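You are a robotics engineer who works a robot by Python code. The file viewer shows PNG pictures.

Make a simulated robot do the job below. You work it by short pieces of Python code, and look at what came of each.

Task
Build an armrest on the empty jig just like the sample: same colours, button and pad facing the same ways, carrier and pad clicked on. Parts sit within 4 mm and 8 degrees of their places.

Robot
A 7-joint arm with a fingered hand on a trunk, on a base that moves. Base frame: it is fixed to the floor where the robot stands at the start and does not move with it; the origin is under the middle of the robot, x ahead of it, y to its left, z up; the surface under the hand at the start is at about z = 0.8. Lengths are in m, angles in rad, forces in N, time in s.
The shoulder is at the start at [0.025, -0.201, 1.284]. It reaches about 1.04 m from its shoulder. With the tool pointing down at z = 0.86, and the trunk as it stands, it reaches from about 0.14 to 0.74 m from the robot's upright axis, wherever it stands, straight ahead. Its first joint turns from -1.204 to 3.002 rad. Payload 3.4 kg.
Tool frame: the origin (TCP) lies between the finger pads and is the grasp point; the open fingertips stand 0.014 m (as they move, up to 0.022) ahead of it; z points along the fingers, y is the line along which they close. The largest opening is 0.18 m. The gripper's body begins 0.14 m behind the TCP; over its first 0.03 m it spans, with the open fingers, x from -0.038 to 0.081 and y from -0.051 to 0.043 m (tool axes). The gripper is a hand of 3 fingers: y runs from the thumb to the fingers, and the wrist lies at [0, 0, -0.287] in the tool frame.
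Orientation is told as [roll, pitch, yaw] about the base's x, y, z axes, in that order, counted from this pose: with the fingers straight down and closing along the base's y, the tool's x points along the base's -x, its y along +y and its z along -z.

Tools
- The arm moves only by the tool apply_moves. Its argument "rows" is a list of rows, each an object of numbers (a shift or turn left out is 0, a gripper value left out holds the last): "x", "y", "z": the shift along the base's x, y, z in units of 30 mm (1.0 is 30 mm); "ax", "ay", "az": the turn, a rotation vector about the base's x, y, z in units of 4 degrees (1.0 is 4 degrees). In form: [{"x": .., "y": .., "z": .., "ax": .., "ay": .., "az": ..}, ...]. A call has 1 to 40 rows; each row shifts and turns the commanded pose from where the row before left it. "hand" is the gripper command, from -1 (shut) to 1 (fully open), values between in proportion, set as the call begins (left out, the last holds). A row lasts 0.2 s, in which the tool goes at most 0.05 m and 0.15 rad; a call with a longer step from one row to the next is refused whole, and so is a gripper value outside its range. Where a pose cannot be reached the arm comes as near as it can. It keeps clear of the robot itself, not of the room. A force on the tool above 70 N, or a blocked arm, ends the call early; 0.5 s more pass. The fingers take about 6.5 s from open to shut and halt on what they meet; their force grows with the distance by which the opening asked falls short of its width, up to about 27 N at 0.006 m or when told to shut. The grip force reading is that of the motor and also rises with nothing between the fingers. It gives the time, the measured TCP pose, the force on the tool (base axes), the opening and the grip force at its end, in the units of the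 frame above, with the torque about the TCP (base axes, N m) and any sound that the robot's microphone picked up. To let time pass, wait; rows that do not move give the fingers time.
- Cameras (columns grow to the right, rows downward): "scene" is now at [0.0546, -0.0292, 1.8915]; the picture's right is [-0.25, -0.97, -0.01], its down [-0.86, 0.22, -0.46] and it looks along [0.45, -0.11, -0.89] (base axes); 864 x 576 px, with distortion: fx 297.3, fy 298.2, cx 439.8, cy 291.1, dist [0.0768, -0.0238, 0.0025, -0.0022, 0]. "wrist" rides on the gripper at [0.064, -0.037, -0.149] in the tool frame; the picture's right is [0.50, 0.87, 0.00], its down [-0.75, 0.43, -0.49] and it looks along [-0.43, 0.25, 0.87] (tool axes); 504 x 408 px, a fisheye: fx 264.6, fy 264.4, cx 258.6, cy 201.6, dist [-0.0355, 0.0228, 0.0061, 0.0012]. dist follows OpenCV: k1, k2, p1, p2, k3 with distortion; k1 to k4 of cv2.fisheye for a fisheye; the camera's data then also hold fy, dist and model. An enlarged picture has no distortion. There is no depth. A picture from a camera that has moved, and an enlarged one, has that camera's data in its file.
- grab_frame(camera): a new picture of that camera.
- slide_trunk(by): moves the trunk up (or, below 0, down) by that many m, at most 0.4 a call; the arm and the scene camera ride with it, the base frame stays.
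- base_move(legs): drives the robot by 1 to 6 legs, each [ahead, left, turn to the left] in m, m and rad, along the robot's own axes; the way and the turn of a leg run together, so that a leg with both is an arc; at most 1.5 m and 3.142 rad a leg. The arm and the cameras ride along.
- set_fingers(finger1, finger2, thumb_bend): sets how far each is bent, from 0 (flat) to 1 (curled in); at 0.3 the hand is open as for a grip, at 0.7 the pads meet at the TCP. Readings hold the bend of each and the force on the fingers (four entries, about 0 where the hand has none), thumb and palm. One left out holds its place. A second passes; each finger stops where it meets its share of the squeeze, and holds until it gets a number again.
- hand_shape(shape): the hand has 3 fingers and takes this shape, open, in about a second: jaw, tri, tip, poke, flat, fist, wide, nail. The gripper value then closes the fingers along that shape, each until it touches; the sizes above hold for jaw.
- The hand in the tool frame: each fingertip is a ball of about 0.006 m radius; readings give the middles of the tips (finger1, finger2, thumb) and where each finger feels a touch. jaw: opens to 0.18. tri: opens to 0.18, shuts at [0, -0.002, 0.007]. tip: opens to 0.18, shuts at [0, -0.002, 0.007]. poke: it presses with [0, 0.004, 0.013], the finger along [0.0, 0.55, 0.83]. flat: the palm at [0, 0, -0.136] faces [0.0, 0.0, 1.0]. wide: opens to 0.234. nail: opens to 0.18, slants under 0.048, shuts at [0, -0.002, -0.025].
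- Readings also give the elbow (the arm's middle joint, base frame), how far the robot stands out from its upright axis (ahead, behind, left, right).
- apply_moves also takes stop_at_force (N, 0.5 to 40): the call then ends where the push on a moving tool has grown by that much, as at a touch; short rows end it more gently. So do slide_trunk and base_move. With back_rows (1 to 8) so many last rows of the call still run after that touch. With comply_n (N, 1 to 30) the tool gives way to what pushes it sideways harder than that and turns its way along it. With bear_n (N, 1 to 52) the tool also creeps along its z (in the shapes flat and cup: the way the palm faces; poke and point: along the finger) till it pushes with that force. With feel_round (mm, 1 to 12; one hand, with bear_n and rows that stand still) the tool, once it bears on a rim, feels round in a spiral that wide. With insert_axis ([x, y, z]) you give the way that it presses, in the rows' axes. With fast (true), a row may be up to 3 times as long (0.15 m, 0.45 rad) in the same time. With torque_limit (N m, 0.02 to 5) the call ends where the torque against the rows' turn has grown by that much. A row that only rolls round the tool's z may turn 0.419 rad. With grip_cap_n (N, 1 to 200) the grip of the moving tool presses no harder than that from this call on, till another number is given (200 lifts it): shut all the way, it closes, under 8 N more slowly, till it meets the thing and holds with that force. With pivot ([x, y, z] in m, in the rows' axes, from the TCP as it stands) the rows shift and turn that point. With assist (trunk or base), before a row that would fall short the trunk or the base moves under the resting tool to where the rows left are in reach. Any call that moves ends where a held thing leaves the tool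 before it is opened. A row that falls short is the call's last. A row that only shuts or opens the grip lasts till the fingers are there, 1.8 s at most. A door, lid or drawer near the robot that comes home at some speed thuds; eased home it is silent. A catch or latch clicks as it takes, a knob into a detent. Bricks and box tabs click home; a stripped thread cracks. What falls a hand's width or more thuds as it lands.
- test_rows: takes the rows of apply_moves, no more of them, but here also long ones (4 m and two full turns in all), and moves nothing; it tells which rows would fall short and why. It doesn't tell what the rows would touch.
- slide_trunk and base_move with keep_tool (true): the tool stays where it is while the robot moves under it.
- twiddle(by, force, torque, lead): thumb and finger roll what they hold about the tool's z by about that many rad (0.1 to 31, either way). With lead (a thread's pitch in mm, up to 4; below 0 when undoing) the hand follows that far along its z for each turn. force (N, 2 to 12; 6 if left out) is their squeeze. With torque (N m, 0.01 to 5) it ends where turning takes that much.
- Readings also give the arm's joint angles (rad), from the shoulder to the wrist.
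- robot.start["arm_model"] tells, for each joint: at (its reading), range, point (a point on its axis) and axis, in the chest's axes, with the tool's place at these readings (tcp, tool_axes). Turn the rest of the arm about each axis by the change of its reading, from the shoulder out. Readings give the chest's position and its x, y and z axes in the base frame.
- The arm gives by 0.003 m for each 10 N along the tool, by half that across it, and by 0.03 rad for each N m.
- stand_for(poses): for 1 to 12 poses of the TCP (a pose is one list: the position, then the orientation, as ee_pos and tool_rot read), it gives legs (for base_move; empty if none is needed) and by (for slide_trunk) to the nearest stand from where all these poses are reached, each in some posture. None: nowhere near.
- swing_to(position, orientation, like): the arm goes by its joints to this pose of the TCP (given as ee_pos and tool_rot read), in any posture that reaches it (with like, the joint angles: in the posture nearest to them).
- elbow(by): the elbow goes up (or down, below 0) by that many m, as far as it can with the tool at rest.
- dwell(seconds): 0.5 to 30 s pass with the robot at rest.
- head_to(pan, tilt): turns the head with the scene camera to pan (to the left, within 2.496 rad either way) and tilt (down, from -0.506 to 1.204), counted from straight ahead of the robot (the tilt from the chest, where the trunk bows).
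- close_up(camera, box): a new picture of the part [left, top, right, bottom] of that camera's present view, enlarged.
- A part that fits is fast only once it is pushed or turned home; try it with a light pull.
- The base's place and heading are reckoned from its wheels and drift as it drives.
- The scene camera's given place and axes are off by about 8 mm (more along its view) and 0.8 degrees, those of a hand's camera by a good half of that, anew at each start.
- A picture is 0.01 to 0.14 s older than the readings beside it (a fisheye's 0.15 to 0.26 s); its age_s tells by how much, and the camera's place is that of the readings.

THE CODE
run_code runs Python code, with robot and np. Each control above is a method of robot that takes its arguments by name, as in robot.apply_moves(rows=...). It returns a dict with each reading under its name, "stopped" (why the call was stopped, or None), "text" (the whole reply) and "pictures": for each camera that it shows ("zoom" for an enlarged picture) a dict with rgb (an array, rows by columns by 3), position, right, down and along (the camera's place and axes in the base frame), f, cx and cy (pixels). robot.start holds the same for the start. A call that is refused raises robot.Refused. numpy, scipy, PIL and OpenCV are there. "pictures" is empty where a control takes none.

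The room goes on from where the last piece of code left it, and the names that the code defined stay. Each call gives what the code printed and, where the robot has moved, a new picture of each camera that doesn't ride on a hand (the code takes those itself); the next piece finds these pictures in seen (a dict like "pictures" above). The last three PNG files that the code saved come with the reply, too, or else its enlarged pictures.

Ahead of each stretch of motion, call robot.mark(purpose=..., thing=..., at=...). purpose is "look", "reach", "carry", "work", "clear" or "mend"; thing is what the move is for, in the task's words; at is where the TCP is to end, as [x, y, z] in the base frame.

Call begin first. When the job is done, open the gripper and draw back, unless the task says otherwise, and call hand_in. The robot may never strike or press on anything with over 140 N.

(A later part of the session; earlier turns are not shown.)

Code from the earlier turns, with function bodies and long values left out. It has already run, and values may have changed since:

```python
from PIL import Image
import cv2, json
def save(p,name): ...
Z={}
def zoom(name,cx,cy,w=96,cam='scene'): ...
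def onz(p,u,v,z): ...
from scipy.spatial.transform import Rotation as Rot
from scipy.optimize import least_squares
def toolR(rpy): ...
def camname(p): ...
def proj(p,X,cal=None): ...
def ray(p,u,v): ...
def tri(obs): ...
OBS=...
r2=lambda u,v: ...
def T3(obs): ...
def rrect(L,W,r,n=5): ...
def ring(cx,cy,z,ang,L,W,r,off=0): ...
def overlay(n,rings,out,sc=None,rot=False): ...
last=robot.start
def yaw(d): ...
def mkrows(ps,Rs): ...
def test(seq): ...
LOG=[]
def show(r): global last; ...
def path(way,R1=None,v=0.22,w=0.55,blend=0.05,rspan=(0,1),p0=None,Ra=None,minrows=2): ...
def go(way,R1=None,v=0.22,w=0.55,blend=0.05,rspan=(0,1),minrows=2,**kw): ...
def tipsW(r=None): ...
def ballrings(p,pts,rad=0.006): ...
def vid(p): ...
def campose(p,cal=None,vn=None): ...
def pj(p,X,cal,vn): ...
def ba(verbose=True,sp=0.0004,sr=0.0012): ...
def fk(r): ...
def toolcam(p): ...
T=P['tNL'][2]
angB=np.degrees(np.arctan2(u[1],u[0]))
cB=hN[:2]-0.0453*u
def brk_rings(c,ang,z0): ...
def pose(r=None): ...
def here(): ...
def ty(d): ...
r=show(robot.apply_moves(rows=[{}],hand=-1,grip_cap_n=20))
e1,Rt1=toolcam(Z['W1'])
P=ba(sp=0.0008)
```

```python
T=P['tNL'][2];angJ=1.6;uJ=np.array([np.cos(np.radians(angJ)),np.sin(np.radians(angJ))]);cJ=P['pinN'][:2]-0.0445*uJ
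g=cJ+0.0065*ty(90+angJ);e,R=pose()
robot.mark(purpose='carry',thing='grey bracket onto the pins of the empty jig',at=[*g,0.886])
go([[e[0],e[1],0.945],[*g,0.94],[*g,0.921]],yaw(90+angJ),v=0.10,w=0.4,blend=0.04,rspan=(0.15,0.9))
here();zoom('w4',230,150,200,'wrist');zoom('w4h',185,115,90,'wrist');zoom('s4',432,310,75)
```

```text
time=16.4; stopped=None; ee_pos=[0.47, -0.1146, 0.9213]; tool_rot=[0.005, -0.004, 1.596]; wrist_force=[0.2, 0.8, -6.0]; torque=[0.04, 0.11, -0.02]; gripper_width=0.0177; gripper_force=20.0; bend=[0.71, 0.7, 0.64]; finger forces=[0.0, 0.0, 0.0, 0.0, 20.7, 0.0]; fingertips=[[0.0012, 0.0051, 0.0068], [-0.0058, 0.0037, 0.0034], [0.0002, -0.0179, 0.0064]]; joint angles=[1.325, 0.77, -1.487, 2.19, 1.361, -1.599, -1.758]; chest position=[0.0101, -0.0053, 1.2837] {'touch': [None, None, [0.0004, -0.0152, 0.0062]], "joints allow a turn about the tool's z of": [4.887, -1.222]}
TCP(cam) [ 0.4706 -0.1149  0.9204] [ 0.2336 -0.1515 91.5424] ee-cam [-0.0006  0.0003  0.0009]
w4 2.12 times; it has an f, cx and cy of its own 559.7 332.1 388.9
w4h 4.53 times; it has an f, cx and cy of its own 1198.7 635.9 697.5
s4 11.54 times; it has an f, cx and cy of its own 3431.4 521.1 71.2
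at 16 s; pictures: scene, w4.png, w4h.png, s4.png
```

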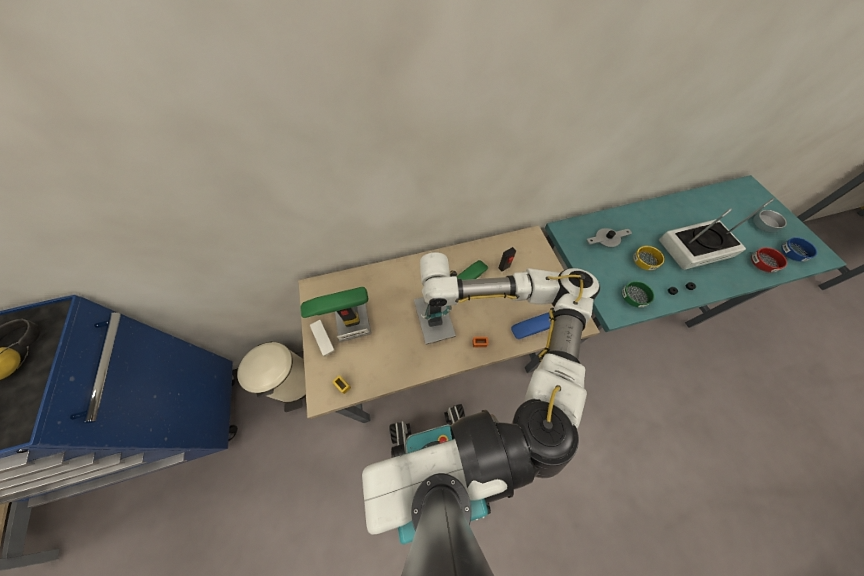

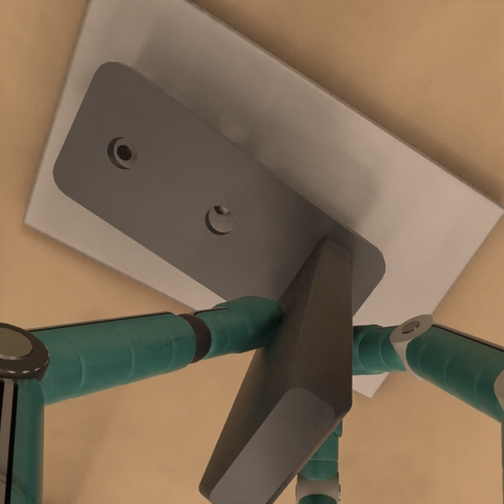

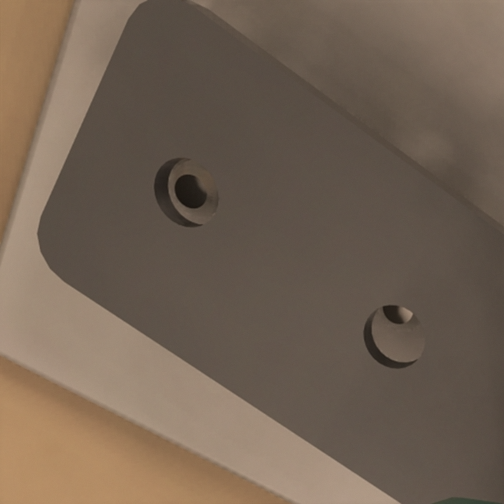

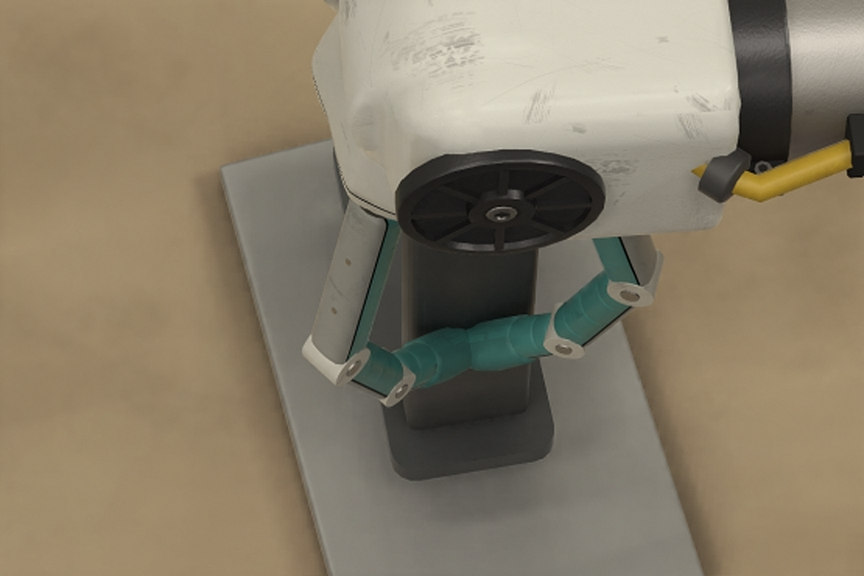

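```python
from scipy.spatial import ConvexHull
from scipy.ndimage import map_coordinates, gaussian_filter
def finger_caps(p,tips=None):
    # rough capsules of the fingers and hand, base frame
    e,Rt=p['_tool'];out=[]
    for t,a in zip(p['_tips'],(30,150,270)):
        dv=np.array([np.cos(np.radians(a)),np.sin(np.radians(a)),0]);t=np.array(t);rho=t@dv;zv=np.array([0,0,1.])
        j2=dv*(rho+0.028-max(0,rho-.032)*.2)+zv*(-0.014-max(0,rho-.032)*.15);j1=dv*(0.070+(rho-.032)*.35)+zv*(-0.064);j0=dv*.03+zv*(-.135)
        for A,B,rr in((t,j2,.0095),(j2,j1,.012),(j1,j0,.014)):out.append((e+Rt@A,e+Rt@B,rr))
    if camname(p)=='scene':out.append((e+Rt@[0,0,-.18],e+Rt@[0,0,-.3],.06))
    return out
_zoom=zoom
def zoom(name,cx,cy,w=96,cam='scene'):
    h=w*2/3 if cam=='scene' else w
    W_,H_=(864,576) if cam=='scene' else (504,408)
    box=[max(0,cx-w/2),max(0,cy-h/2),min(W_,cx+w/2),min(H_,cy+h/2)]
    p=robot.close_up(camera=cam,box=[float(b) for b in box])['pictures']['zoom'];Z[name]=p;save(p,name+'.png')
    p['_tool']=toolcam(Z['W']);p['_tips']=last['fingertips'];return p
def zoomat(name,X,w,cam='wrist'):
    p=robot.grab_frame(camera=cam)['pictures'][cam];q=proj(p,np.array(X,float))[0];return zoom(name,q[0],q[1],w,cam)
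for n,k,wn in(('w1_brk',0,'W1'),('s1_brk',0,'W1'),('w2',1,'w2'),('w3',2,'w3'),('w4',3,'w4'),('w4h',3,'w4'),('s4',3,'w4')):
    Z[n]['_tool']=toolcam(Z[wn]);Z[n]['_tips']=LOG[k]['fingertips']
def samples(p,solids,lines,step=6,occ=()):
    o,_=campose(p);V=np.vstack(solids+lines);q=proj(p,V);S=[];off=0;H,W_=p['rgb'].shape[:2]
    for k,s in enumerate(solids+lines):
        idx=off+(ConvexHull(q[off:off+len(s)]).vertices if k<len(solids) else np.arange(len(s)));off+=len(s);acc=0
        for a,b in zip(idx,np.roll(idx,-1)):
            L=np.linalg.norm(q[b]-q[a])
            if L<1e-6:continue
            ts=np.arange(step-acc,L,step) if L<20000 else [];acc=(acc+L)%step
            for t in ts:S.append((a,b,t/L,k))
    S=np.array(S);a,b,t,k=S[:,0].astype(int),S[:,1].astype(int),S[:,2:3],S[:,3].astype(int)
    X=V[a]*(1-t)+V[b]*t;x=proj(p,X);tv=q[b]-q[a];nv=np.c_[tv[:,1],-tv[:,0]]/np.linalg.norm(tv,axis=1)[:,None]
    ok=(x[:,0]>4)&(x[:,0]<W_-5)&(x[:,1]>4)&(x[:,1]<H-5);D=o-X
    for j,s in enumerate(list(solids)+list(occ)):
        eq=ConvexHull(s).equations;num=-(X@eq[:,:3].T+eq[:,3]+2e-4);den=D@eq[:,:3].T;den=np.where(abs(den)<1e-12,1e-12,den);tt=num/den
        lo=np.where(den<0,tt,-np.inf).max(1);hi=np.where(den>0,tt,np.inf).min(1);ok&=~((np.maximum(lo,0)<np.minimum(hi,1))&(k!=j))
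    if '_tool' in p:
        Dn=D/np.linalg.norm(D,axis=1)[:,None]
        for A,B,rr in finger_caps(p):
            for s_ in np.linspace(0,1,12):
                c_=A+(B-A)*s_-X;al=(c_*Dn).sum(1);ok&=~((np.linalg.norm(c_-al[:,None]*Dn,axis=1)<rr)&(al>-0.004))
    return a[ok],b[ok],t[ok],x[ok],nv[ok]
def search(p,x,nv,rng,thr=0.8):
    if '_g' not in p:
        im=np.sqrt(np.asarray(p['rgb'],float)+4)*16;p['_g']=[gaussian_filter(im[...,c],1.0) for c in range(3)]
    s=np.arange(-rng-1,rng+1.01,0.5);tv=np.c_[-nv[:,1],nv[:,0]];I=0
    for dt in(-2,0,2):
        pts=x[:,None,:]+s[None,:,None]*nv[:,None,:]+dt*tv[:,None,:]
        I=I+np.stack([map_coordinates(g,[pts[...,1],pts[...,0]],order=1,mode='nearest') for g in p['_g']],-1)/3
    G=np.linalg.norm(I[:,2:]-I[:,:-2],axis=-1);s=s[1:-1]
    pk=(G[:,1:-1]>=G[:,2:])&(G[:,1:-1]>=G[:,:-2]);sc=np.where(pk,G[:,1:-1],0)*np.exp(-(s[1:-1]/rng)**2/1.0);i=sc.argmax(1)+1;n=np.arange(len(x))
    g0,g1,g2=G[n,i-1],G[n,i],G[n,i+1];d=s[i]+0.5*np.clip(0.5*(g0-g2)/(g0-2*g1+g2-1e-9),-1,1)
    return x+d[:,None]*nv,g1>thr
def fit(model,x0,sig,ims,rngs=(16,10,6,4,3,3),occ=(),thr=1.2,extra=None,out=True):
    x0=np.array(x0,float);sig=np.array(sig,float);fr=sig>0;x=x0.copy()
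    for rng in rngs:
        so,li=model(x);D=[]
        for n in ims:
            p=Z[n];a,b,t,xx,nv=samples(p,so,li,occ=occ)
            if len(a)==0: continue
            m,ok=search(p,xx,nv,rng,thr);D.append((p,a[ok],b[ok],t[ok],m[ok],nv[ok]))
        cs=max(0.8,rng/4)
        def raw(xf):
            y=x0.copy();y[fr]+=xf*sig[fr];so,li=model(y);V=np.vstack(so+li)
            return np.concatenate([((proj(p,V[a]*(1-t)+V[b]*t)-m)*nv).sum(1) for p,a,b,t,m,nv in D]),y
        def res(xf):
            r,y=raw(xf);r=np.sign(r)*cs*np.sqrt(np.log1p((r/cs)**2))/2
            return np.r_[r,xf,extra(y) if extra else []]
        sol=least_squares(res,(x-x0)[fr]/sig[fr],max_nfev=15,diff_step=None);r,x=raw(sol.x)
    sd=np.zeros(len(x));sd[fr]=np.sqrt(np.diag(np.linalg.inv(sol.jac.T@sol.jac)))*sig[fr]
    print('fit',x,'\n sd',sd,'n',len(r),'median|r|',np.round(np.median(abs(r)),2))
    if out:
        so,li=model(x)
        for i,n in enumerate(ims[:3]):draw(n,so,li,f'f{i}.png',occ)
    return x
def draw(n,so,li,out,occ=()):
    p=Z[n];im=np.ascontiguousarray(p['rgb']).astype(np.uint8);sc=1.6 if im.shape[1]<600 else 1.0
    im=(255*(im/255.)**0.75).astype(np.uint8);im=cv2.resize(im,None,fx=sc,fy=sc,interpolation=cv2.INTER_CUBIC)
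    for q in samples(p,so,li,5,occ)[3]:cv2.circle(im,tuple(np.round(((q+.5)*sc-.5)*16).astype(int).tolist()),16,(0,255,255),-1,cv2.LINE_AA,4)
    Image.fromarray(im).save(out)
def xf(x,A):  # x: position, then roll pitch yaw in degrees
    return A@Rot.from_euler('xyz',x[3:6],degrees=True).as_matrix().T+x[:3]
def prism(L,W,r,z0,z1,off=0,n=5):return np.vstack([np.c_[rrect(L,W,r,n)+[off,0],np.full(4*n,z)] for z in(z0,z1)])
def circ(cx,z,r):t=np.linspace(0,2*np.pi,25)[:-1];return np.c_[cx+r*np.cos(t),r*np.sin(t),np.full(24,z)]
def m_brk(x):
    th,wd,H,ch,cw,x0_,x1_,fw,ft,h1,h2,hr=x[6:]
    post=np.vstack([prism(th,wd,.002,ft,H-ch,n=3),prism(th-2*cw,wd-2*cw,.002,H,H,n=3)[:12]])
    return [xf(x,post),xf(x,prism(x1_-x0_,fw,.008,0,ft,(x1_+x0_)/2))],[xf(x,circ(h1,ft,hr)),xf(x,circ(h2,ft,hr))]
hF,hN=P['hF2'],P['hN2'];u=(hF-hN)[:2];u/=np.linalg.norm(u);angB=np.degrees(np.arctan2(u[1],u[0]));cB=hN[:2]-0.0447*u
DB=[.015,.0395,.141,.005,.0023,-.022,.1085,.0535,.0076,.0447,.0878,.0055]
xb=fit(m_brk,[*cB,T,0,0,angB]+DB,[.002,.002,0,0,0,1]+[.002]*12,['w2','w1_brk','s1_brk'],rngs=(10,6,4,3,3))
```

```text
fit [  0.6951  -0.0363   0.7958   0.       0.     -47.5834   0.0153   0.0387   0.1401   0.0056   0.002   -0.0232   0.1072   0.0545   0.0069   0.0443   0.0872
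   0.0056] 
 sd [0.0001 0.0001 0.     0.     0.     0.0886 0.0002 0.0004 0.0012 0.0014 0.0005 0.0002 0.0003 0.0002 0.0005 0.0003 0.0003 0.0001] n 658 median|r| 0.52
at 16 s; pictures: f0.png, f1.png, f2.png
```

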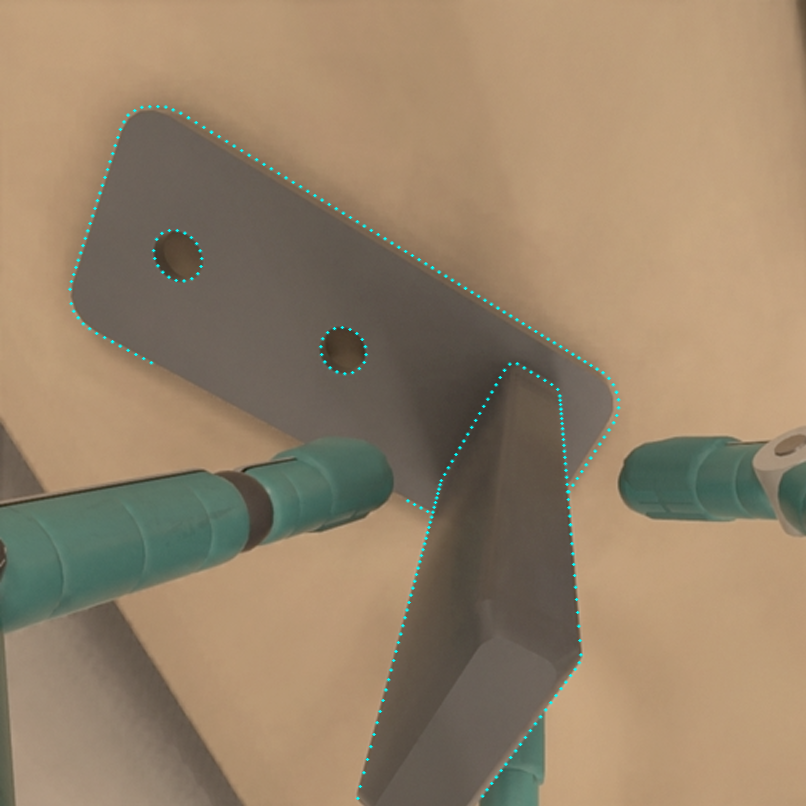

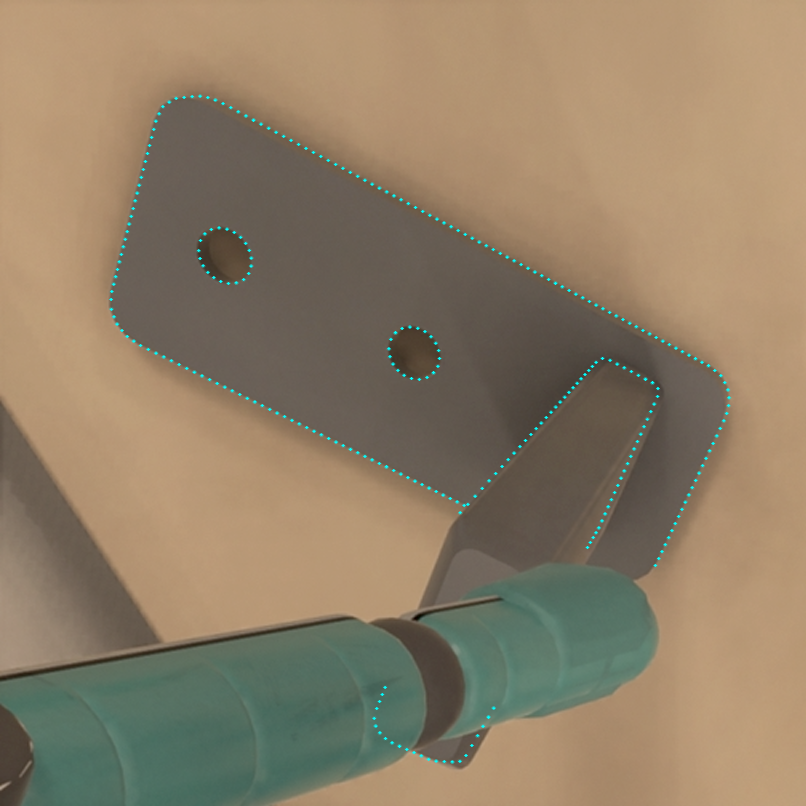

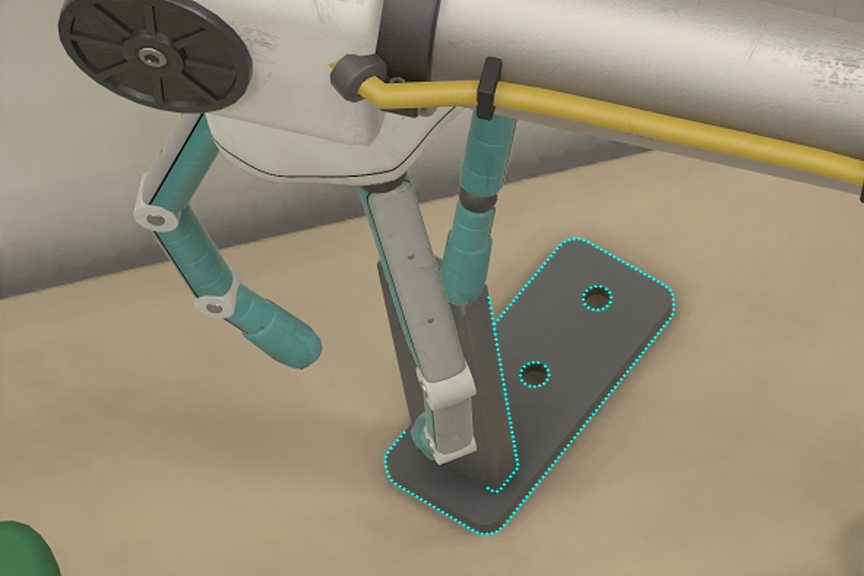

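```python
DB=list(xb[6:])
print('jig corners in w4',proj(Z['w4'],P['jFL']),proj(Z['w4'],P['jNL']),proj(Z['w4'],P['jNR']),'pins in w4h',proj(Z['w4h'],P['pinF']),proj(Z['w4h'],P['pinN']))
# start from picked points
def pnp(x0,sig,obs):
    x0=np.array(x0,float);sig=np.array(sig)
    f=lambda y:np.r_[np.concatenate([(proj(Z[n],xf(x0+y*sig,np.array([A])))[0]-q)/2 for n,A,q in obs]),y]
    s=least_squares(f,np.zeros(6));print(x0+s.x*sig,s.fun[:-6]*2);return x0+s.x*sig
x4=pnp([.475,-.115,.841,0,3,0],[.01,.01,.003,5,5,8],[('w4h',[DB[9],0,DB[8]],(394.5,336.5)),('w4h',[DB[10],0,DB[8]],(186.5,192)),('w4',[.0052,-.0168,.140],(296,389)),('w4',[-.0052,-.0168,.140],(335,405)),('w4',[.007,.0187,.1345],(198,490))])
x4=fit(m_brk,list(x4)+DB,[.005,.005,.003,3,3,3]+[0]*12,['w4','s4','w4h'],rngs=(12,8,6,4,3,3))
print('holes (underside)',xf(x4,np.array([[DB[9],0,0],[DB[10],0,0]])),P['pinN'],P['pinF'])
```

```text
jig corners in w4 [[ 23.7001 224.0745]] [[371.077  401.0501]] [[506.4169 211.5475]] pins in w4h [[192.7368 195.8655]] [[399.6263 313.5759]]
[ 0.473  -0.1122  0.8437  2.0663  3.8689 -3.1761] [ 0.0458 -0.0671 -0.499   0.3918 -3.5181 -5.1332  2.447   7.4624  1.875  -3.0931]
fit [ 0.4734 -0.1114  0.8409  1.3964  2.9568 -3.5649  0.0153  0.0387  0.1401  0.0056  0.002  -0.0232  0.1072  0.0545  0.0069  0.0443  0.0872  0.0056] 
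 sd [0.0001 0.0001 0.0003 0.1311 0.0741 0.0746 0.     0.     0.     0.     0.     0.     0.     0.     0.     0.     0.     0.    ] n 517 median|r| 0.28
holes (underside) [[ 0.5175 -0.1141  0.8386]
 [ 0.5603 -0.1168  0.8364]] [ 0.5195 -0.1142  0.8297] [ 0.5626 -0.1131  0.8294]
at 16 s; pictures: f0.png, f1.png, f2.png
```

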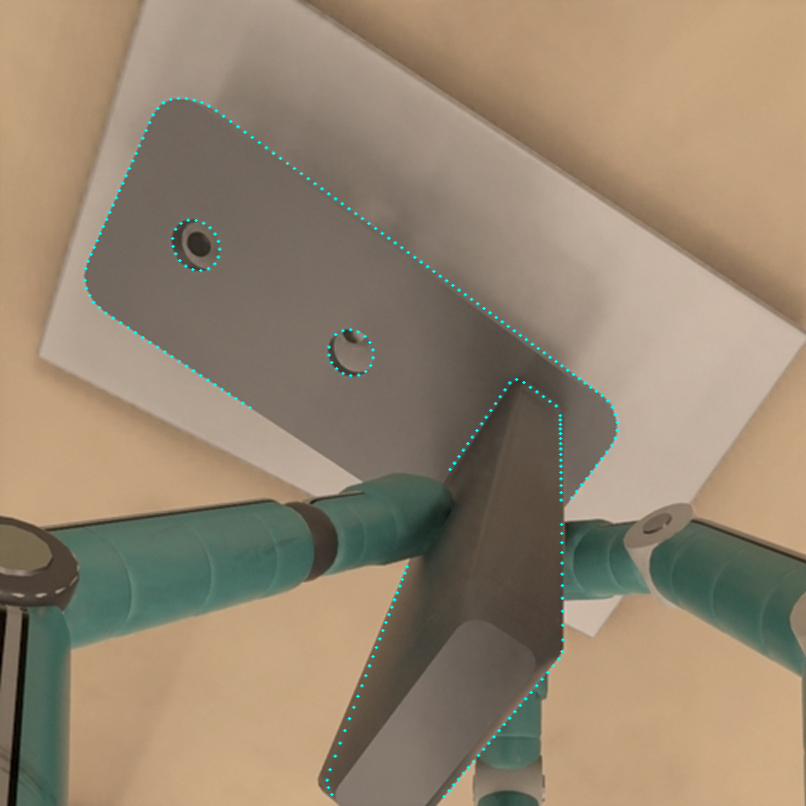

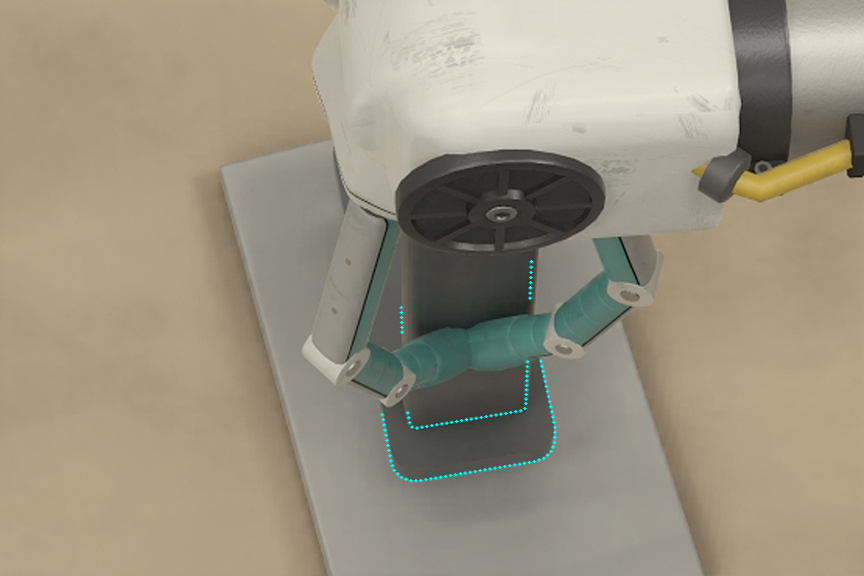

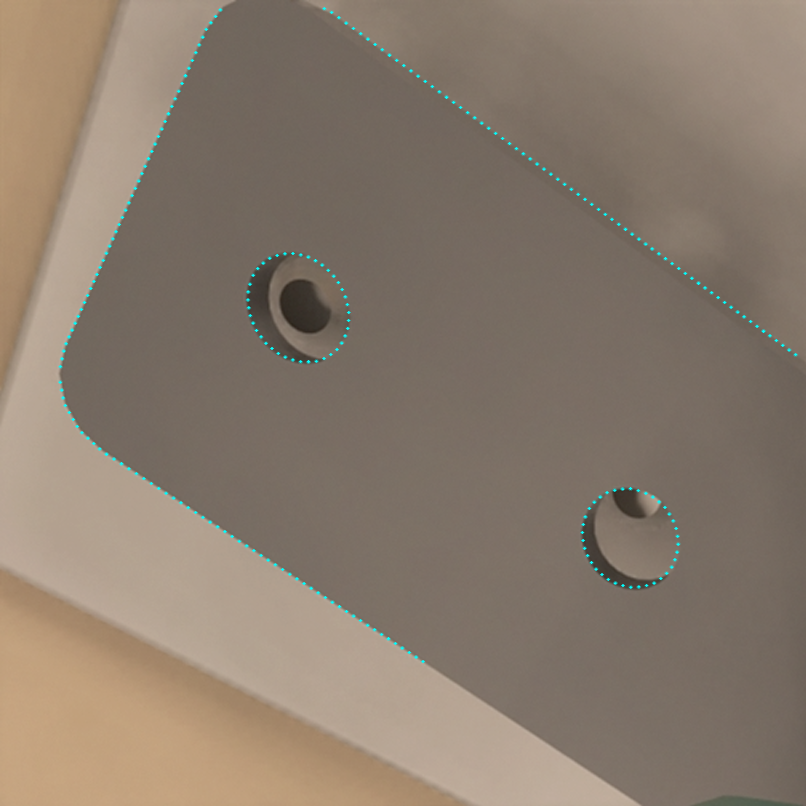

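```python
OBS['pinF']+=[('w4h',190.7,191.2)];OBS['pinN']+=[('w4h',398,309)];OBS['jFL']+=[('w4',24.5,222)];OBS['jNL']+=[('w4',371,398)]
P=ba(False,sp=0.0008);T=P['tNL'][2];print(T,P['pinN'],P['pinF'],P['jFL'])
xb=fit(m_brk,list(xb[:2])+[T]+list(xb[3:]),[.002,.002,0,0,0,1]+[.002]*12,['w2','w1_brk','s1_brk'],rngs=(6,4,3,3),out=False);DB=list(xb[6:])
x4=fit(m_brk,[.473,-.1114,.841,1.8,3.9,-3.3]+DB,[.005,.005,.003,3,3,3]+[0]*12,['w4','s4','w4h'],rngs=(8,8,6,4,3,3),out=False)
draw('w4',*m_brk(x4),'f0.png')
print('holes (underside)',xf(x4,np.array([[DB[9],0,0],[DB[10],0,0]])),P['pinN'],P['pinF'])
```

```text
cost 23.492965176744235 100
{'scene': array([ 0.0075,  0.0025, -0.0057, -0.0019,  0.0041, -0.008 ]), 'wrist': array([ 0.0016,  0.002 , -0.0032,  0.0044,  0.0008, -0.0053])} [0.0024 0.0024 0.0019 0.0027 0.0027 0.0021 0.0015 0.0016 0.0017 0.0005 0.0005 0.0015]
[[ 0.      0.0001 -0.0001 -0.0001  0.      0.0003]
 [ 0.0001 -0.0001 -0.      0.      0.0001 -0.0004]
 [ 0.0001  0.0006 -0.0002  0.0002  0.0002  0.    ]
 [-0.0004 -0.0003  0.0003  0.0001  0.0005 -0.0002]
 [ 0.0009 -0.0003 -0.0003 -0.0005 -0.001  -0.0006]
 [-0.0004 -0.0002  0.     -0.      0.0004  0.0009]
 [ 0.     -0.     -0.      0.      0.     -0.0001]]
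0.7947993574221276 [ 0.5199 -0.114   0.8289] [ 0.5629 -0.1129  0.8287] [ 0.5973 -0.0527  0.8061]
fit [  0.6954  -0.0358   0.7948   0.       0.     -47.5288   0.0155   0.0387   0.1398   0.006    0.002   -0.023    0.1075   0.0546   0.0067   0.0445   0.0875
   0.0056] 
 sd [0.0001 0.0001 0.     0.     0.     0.0875 0.0002 0.0004 0.0013 0.0014 0.0005 0.0002 0.0003 0.0002 0.0005 0.0003 0.0003 0.0001] n 660 median|r| 0.5
fit [ 0.4728 -0.1108  0.841   1.4362  3.0817 -3.4926  0.0155  0.0387  0.1398  0.006   0.002  -0.023   0.1075  0.0546  0.0067  0.0445  0.0875  0.0056] 
 sd [0.0001 0.0001 0.0003 0.1258 0.0795 0.0754 0.     0.     0.     0.     0.     0.     0.     0.     0.     0.     0.     0.    ] n 514 median|r| 0.37
holes (underside) [[ 0.5172 -0.1135  0.8387]
 [ 0.56   -0.1161  0.8363]] [ 0.5199 -0.114   0.8289] [ 0.5629 -0.1129  0.8287]
at 16 s; pictures: f0.png
```

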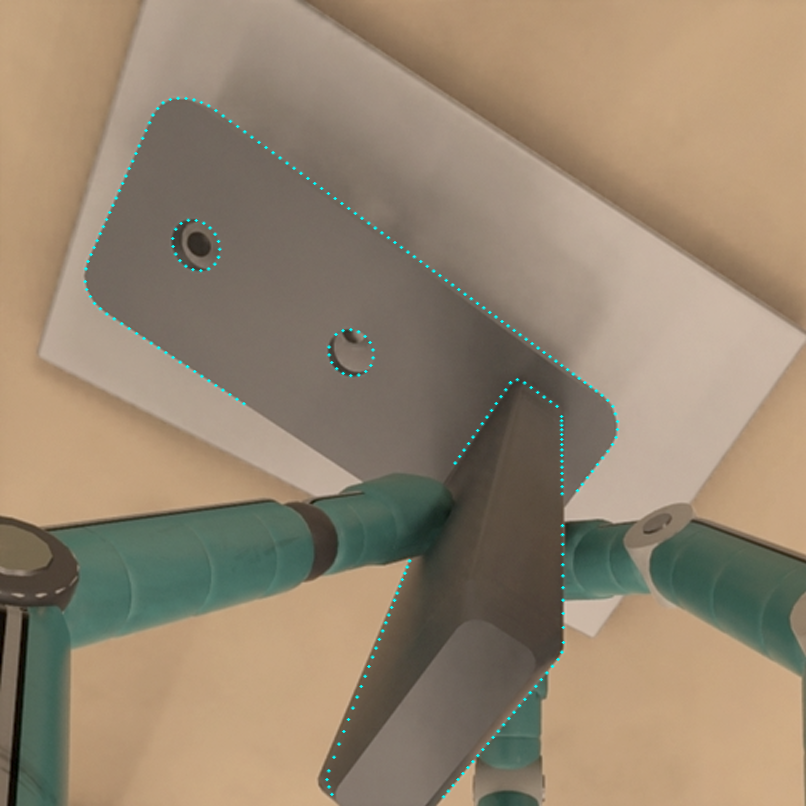

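```python
def retarget(xnow,xgoal):
    e,R=pose();dR=Rot.from_euler('xyz',xgoal[3:6],degrees=True)*Rot.from_euler('xyz',xnow[3:6],degrees=True).inv()
    return np.array(xgoal[:3])+dR.apply(e-np.array(xnow[:3])),dR*R
angJ=1.55;uJ=np.array([np.cos(np.radians(angJ)),np.sin(np.radians(angJ))]);cJ=P['pinN'][:2]-DB[9]*uJ;print(cJ)
p1,R1=retarget(x4,[*cJ,0.8315,0,0,angJ]);print(p1,R1.as_euler('xyz',degrees=True))
go([p1],R1,v=0.02,w=0.15)
here();zoom('w5',230,150,200,'wrist');zoom('w5h',185,115,90,'wrist');zoom('s5',432,310,75)
x5=fit(m_brk,[*cJ,0.8315,0,0,angJ]+DB,[.005,.005,.003,3,3,3]+[0]*12,['w5','s5','w5h'],rngs=(12,8,6,4,3,3))
print('holes (underside)',xf(x5,np.array([[DB[9],0,0],[DB[10],0,0]])),P['pinN'],P['pinF'],proj(Z['w5h'],P['pinF'])*1.6,proj(Z['w5h'],P['pinN'])*1.6)
```

```text
[ 0.4753 -0.1152]
[ 0.4692 -0.1177  0.9107] [-2.7101  1.5497 96.5877]
time=18.5; stopped=None; ee_pos=[0.4695, -0.1173, 0.9118]; tool_rot=[-0.047, 0.026, 1.686]; wrist_force=[-0.1, -0.2, -5.8]; torque=[0.0, 0.11, -0.01]; gripper_width=0.0177; gripper_force=19.8; bend=[0.71, 0.7, 0.64]; finger forces=[0.0, 0.0, 0.1, 0.0, 20.5, 0.0]; fingertips=[[0.0012, 0.0051, 0.0068], [-0.0058, 0.0037, 0.0034], [0.0002, -0.0179, 0.0064]]; joint angles=[1.311, 0.778, -1.524, 2.236, 1.265, -1.593, -1.806]; chest position=[0.01, -0.0053, 1.2837] {'touch': [None, None, [-0.0002, -0.0153, 0.006]], "joints allow a turn about the tool's z of": [4.887, -1.222]}
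TCP(cam) [ 0.4684 -0.1171  0.9112] [-2.7733  1.4556 96.6086] ee-cam [ 0.0011 -0.0002  0.0006]
fit [ 0.4746 -0.1145  0.832   0.4738  0.2684  1.8336  0.0155  0.0387  0.1398  0.006   0.002  -0.023   0.1075  0.0546  0.0067  0.0445  0.0875  0.0056] 
 sd [0.0001 0.0001 0.0003 0.1778 0.0967 0.0906 0.     0.     0.     0.     0.     0.     0.     0.     0.     0.     0.     0.    ] n 468 median|r| 0.55
holes (underside) [[ 0.5191 -0.113   0.8318]
 [ 0.5621 -0.1117  0.8316]] [ 0.5199 -0.114   0.8289] [ 0.5629 -0.1129  0.8287] [[336.1715 310.4709]] [[642.4735 525.4436]]
at 19 s; pictures: scene, f0.png, f1.png, f2.png
```

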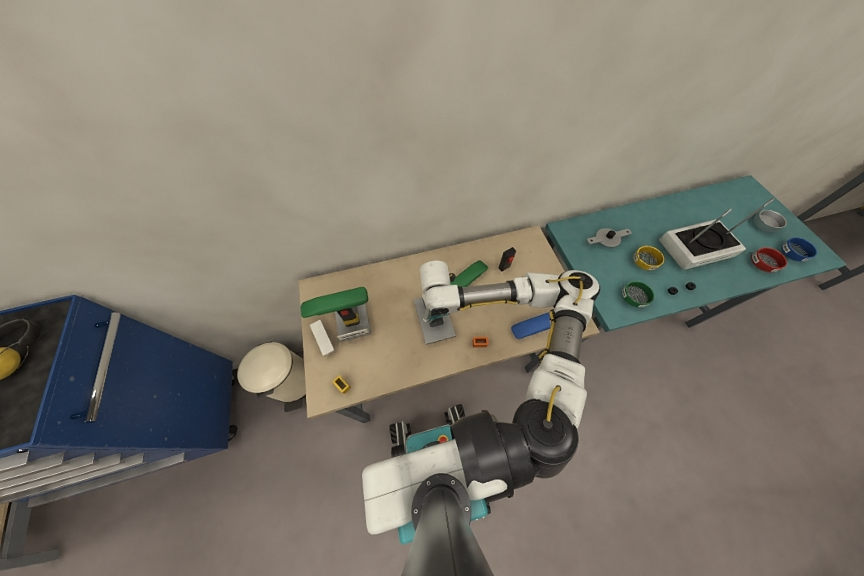

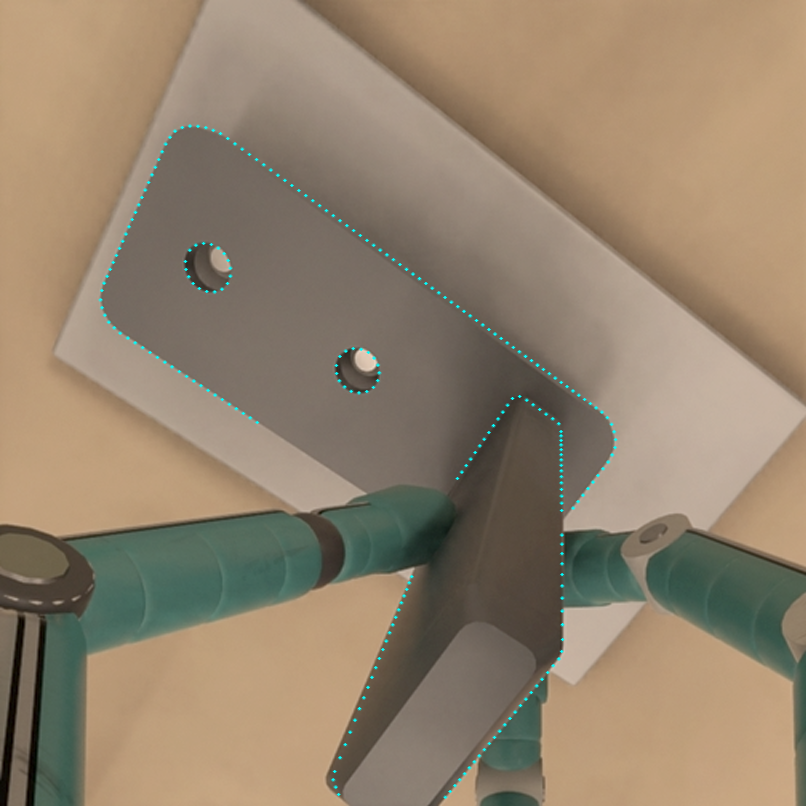

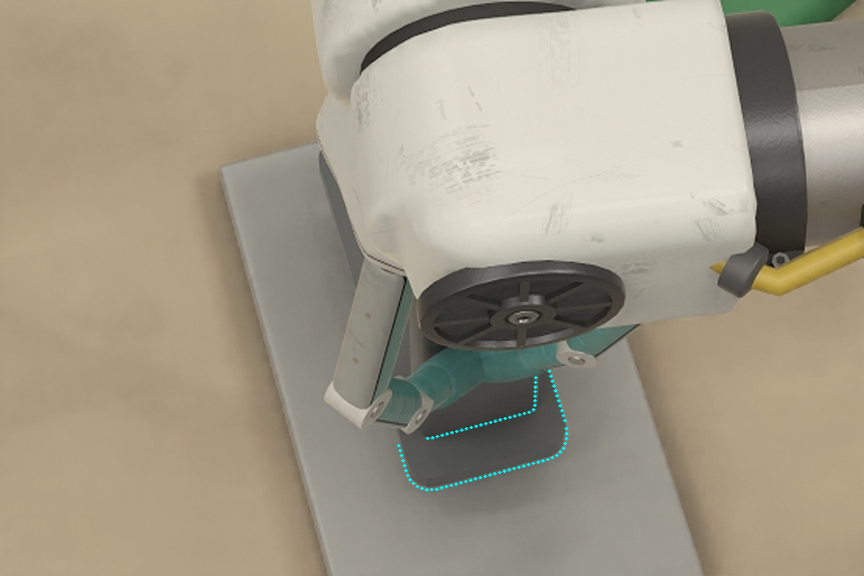

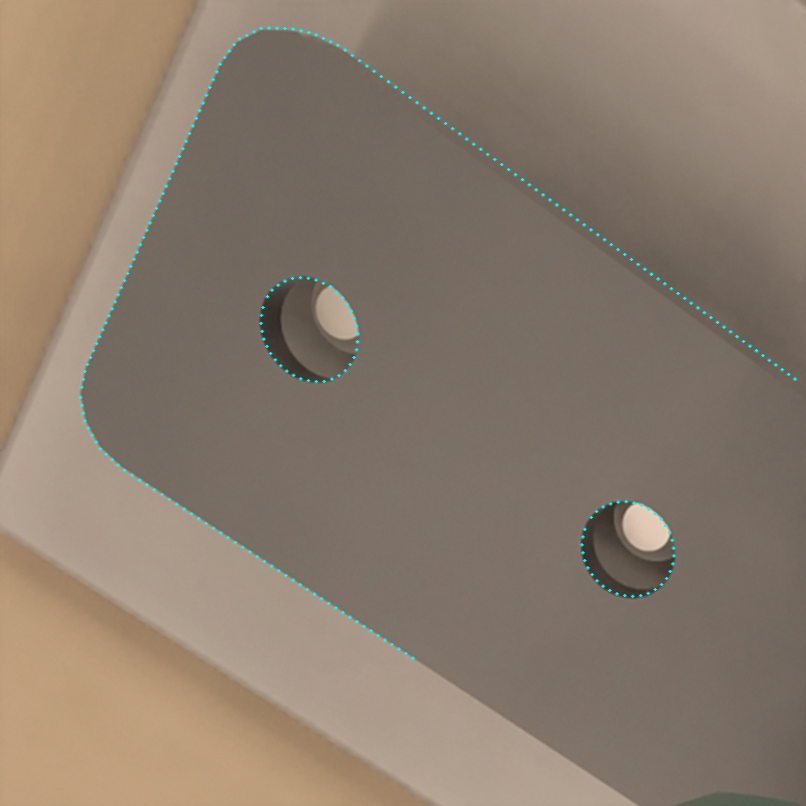

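```python
e,R=pose();q=e+[0.0004,-0.001,0]
go([q+[0,0,-.003],q+[0,0,-.0275]],v=0.015,blend=0.002,stop_at_force=8)
here();zoom('w6',230,150,200,'wrist');zoom('w6h',185,115,90,'wrist');zoom('s6',432,310,75)
x6=fit(m_brk,[*cJ,0.807,0,0,angJ]+DB,[.005,.005,.003,3,3,3]+[0]*12,['w6','s6','w6h'],rngs=(12,8,6,4,3,3))
```

```text
time=21.3; stopped=None; ee_pos=[0.4693, -0.1185, 0.8871]; tool_rot=[-0.053, 0.025, 1.686]; wrist_force=[-1.3, 0.2, -1.3]; torque=[0.01, 0.09, 0.06]; gripper_width=0.0177; gripper_force=20.4; bend=[0.71, 0.7, 0.64]; finger forces=[0.0, 0.1, 0.0, 0.0, 20.1, 0.1]; fingertips=[[0.0012, 0.0051, 0.0068], [-0.0058, 0.0037, 0.0034], [0.0002, -0.0179, 0.0064]]; joint angles=[1.269, 0.775, -1.552, 2.213, 1.206, -1.559, -1.817]; chest position=[0.0093, -0.0053, 1.2842] {'touch': [None, None, [-0.0001, -0.0144, 0.006]], "joints allow a turn about the tool's z of": [5.061, -1.222]}
TCP(cam) [ 0.4682 -0.1184  0.8853] [-2.9808  1.5429 96.7022] ee-cam [ 0.0011 -0.0001  0.0018]
fit [ 0.4756 -0.1166  0.8058 -0.4643 -0.8279  1.987   0.0155  0.0387  0.1398  0.006   0.002  -0.023   0.1075  0.0546  0.0067  0.0445  0.0875  0.0056] 
 sd [0.0001 0.0001 0.0003 0.1607 0.0922 0.0806 0.     0.     0.     0.     0.     0.     0.     0.     0.     0.     0.     0.    ] n 482 median|r| 0.33
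at 21 s; pictures: scene, f0.png, f1.png, f2.png
```

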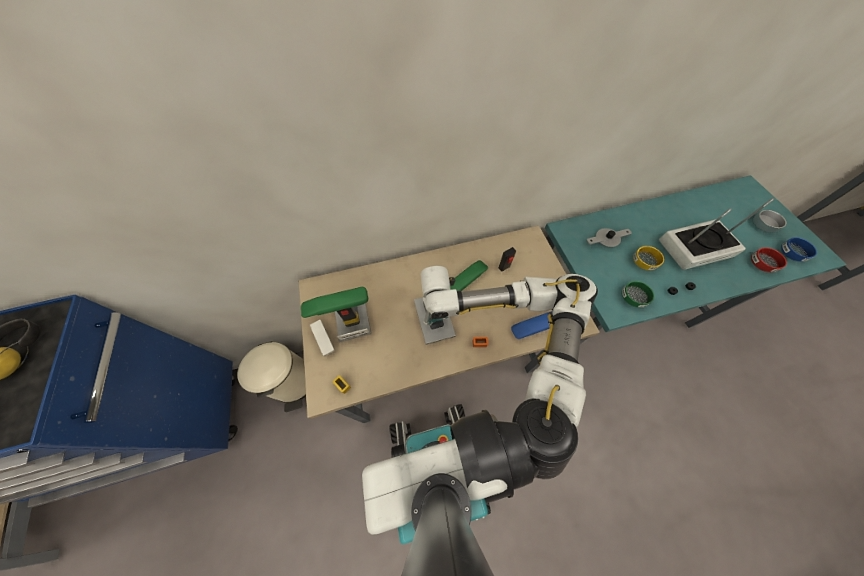

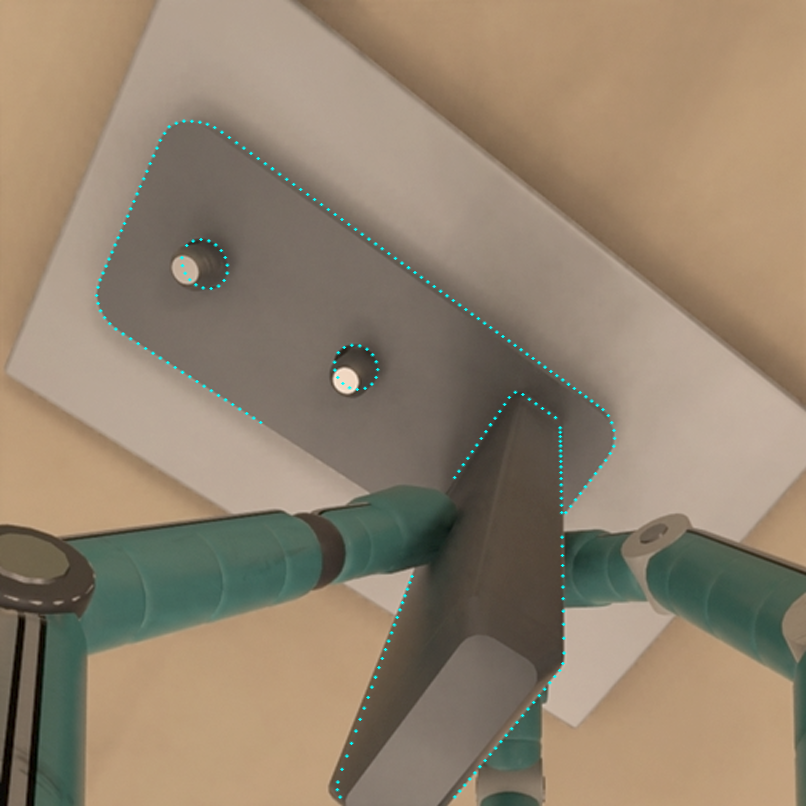

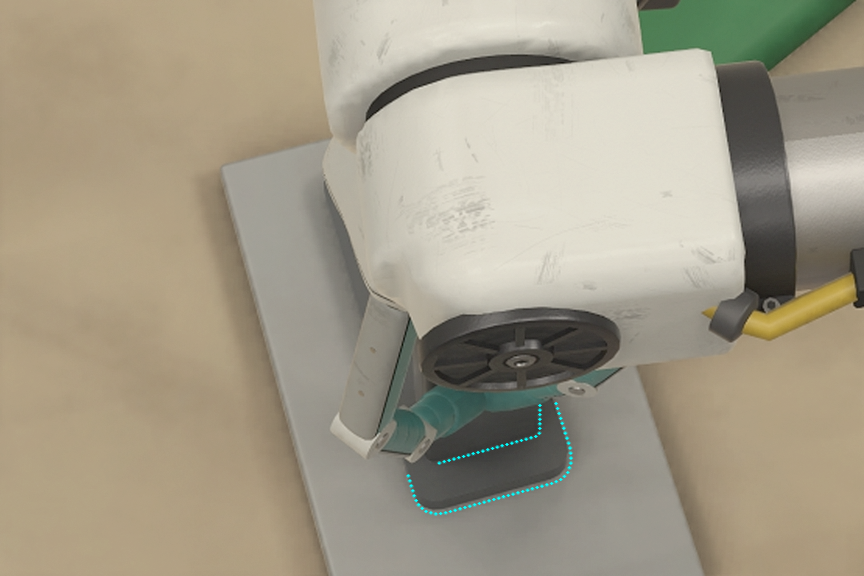

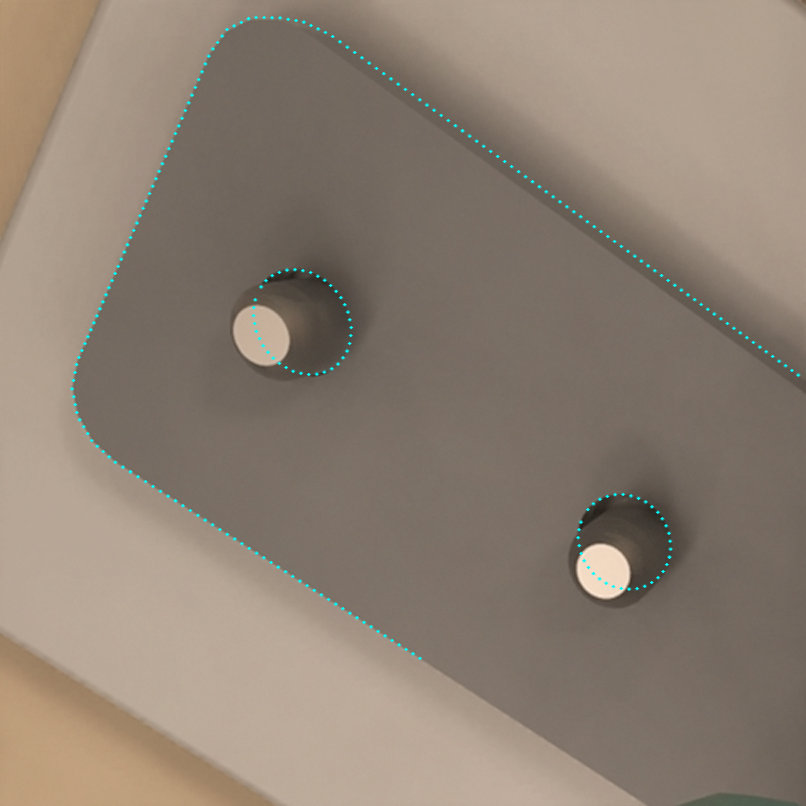

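```python
Y=np.array([P[k] for k in('y1','y2','y3','y4')]);cY=Y.mean(0);angY=np.degrees(np.arctan2(*(Y[2]+Y[3]-Y[0]-Y[1])[1::-1]));print(cY,angY)
psi=angY+90;g=cY[:2]-0.0085*ty(psi);e,R=pose()
robot.mark(purpose='clear',thing='grey bracket on the jig',at=[e[0],e[1],0.99])
show(robot.apply_moves(rows=[{}],hand=-0.33))
robot.mark(purpose='reach',thing='yellow collar of the armrest',at=[*g,0.82])
go([[e[0]+.002,e[1]+.002,1.01],[g[0],g[1]-.02,0.97],[*g,0.865]],yaw(psi),v=0.17,blend=0.045,rspan=(0.15,0.9))
here();zoomat('w7',cY,110);zoomat('s7',[*cJ,0.87],100,'scene');zoomat('s7y',cY,54,'scene');save(Z['W'],'w.png');save(Z['s7'],'s7.png');save(Z['w7'],'w7.png')
```

```text
[0.334  0.2575 0.8256] 32.841651751564356
time=23.9; stopped=None; ee_pos=[0.4688, -0.1185, 0.887]; tool_rot=[-0.048, 0.025, 1.686]; wrist_force=[-0.4, 0.9, 0.1]; torque=[0.0, 0.02, 0.0]; gripper_width=0.0616; gripper_force=0.2; bend=[0.56, 0.56, 0.56]; finger forces=[0.0, 0.1, 0.1, 0.0, 0.0, 0.0]; fingertips=[[0.0321, 0.0184, 0.0073], [-0.0324, 0.0176, 0.0065], [0.0, -0.0372, 0.0067]]; joint angles=[1.269, 0.775, -1.552, 2.211, 1.208, -1.559, -1.817]; chest position=[0.0091, -0.0054, 1.2842] {'mean force': [-0.42, 0.02, -0.72], "joints allow a turn about the tool's z of": [5.061, -1.222]}
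time=28.9; stopped=None; ee_pos=[0.3418, 0.2615, 0.8638]; tool_rot=[0.0, -0.001, 2.143]; wrist_force=[-0.6, 0.1, 1.3]; torque=[-0.04, 0.0, -0.02]; gripper_width=0.0612; gripper_force=0.0; bend=[0.56, 0.56, 0.56]; finger forces=[0.1, 0.1, 0.0, 0.0, 0.0, 0.1]; fingertips=[[0.0321, 0.0184, 0.0073], [-0.0324, 0.0176, 0.0065], [0.0, -0.0372, 0.0067]]; joint angles=[1.292, -0.173, -1.707, 1.756, 1.265, -1.545, -1.761]; chest position=[0.0091, -0.0003, 1.2841] {"joints allow a turn about the tool's z of": [5.061, -1.222]}
TCP(cam) [0.3423 0.2619 0.8627] [ -0.0148   0.0421 122.643 ] ee-cam [-0.0005 -0.0004  0.0011]
at 29 s; pictures: scene, w.png, s7.png, w7.png
```

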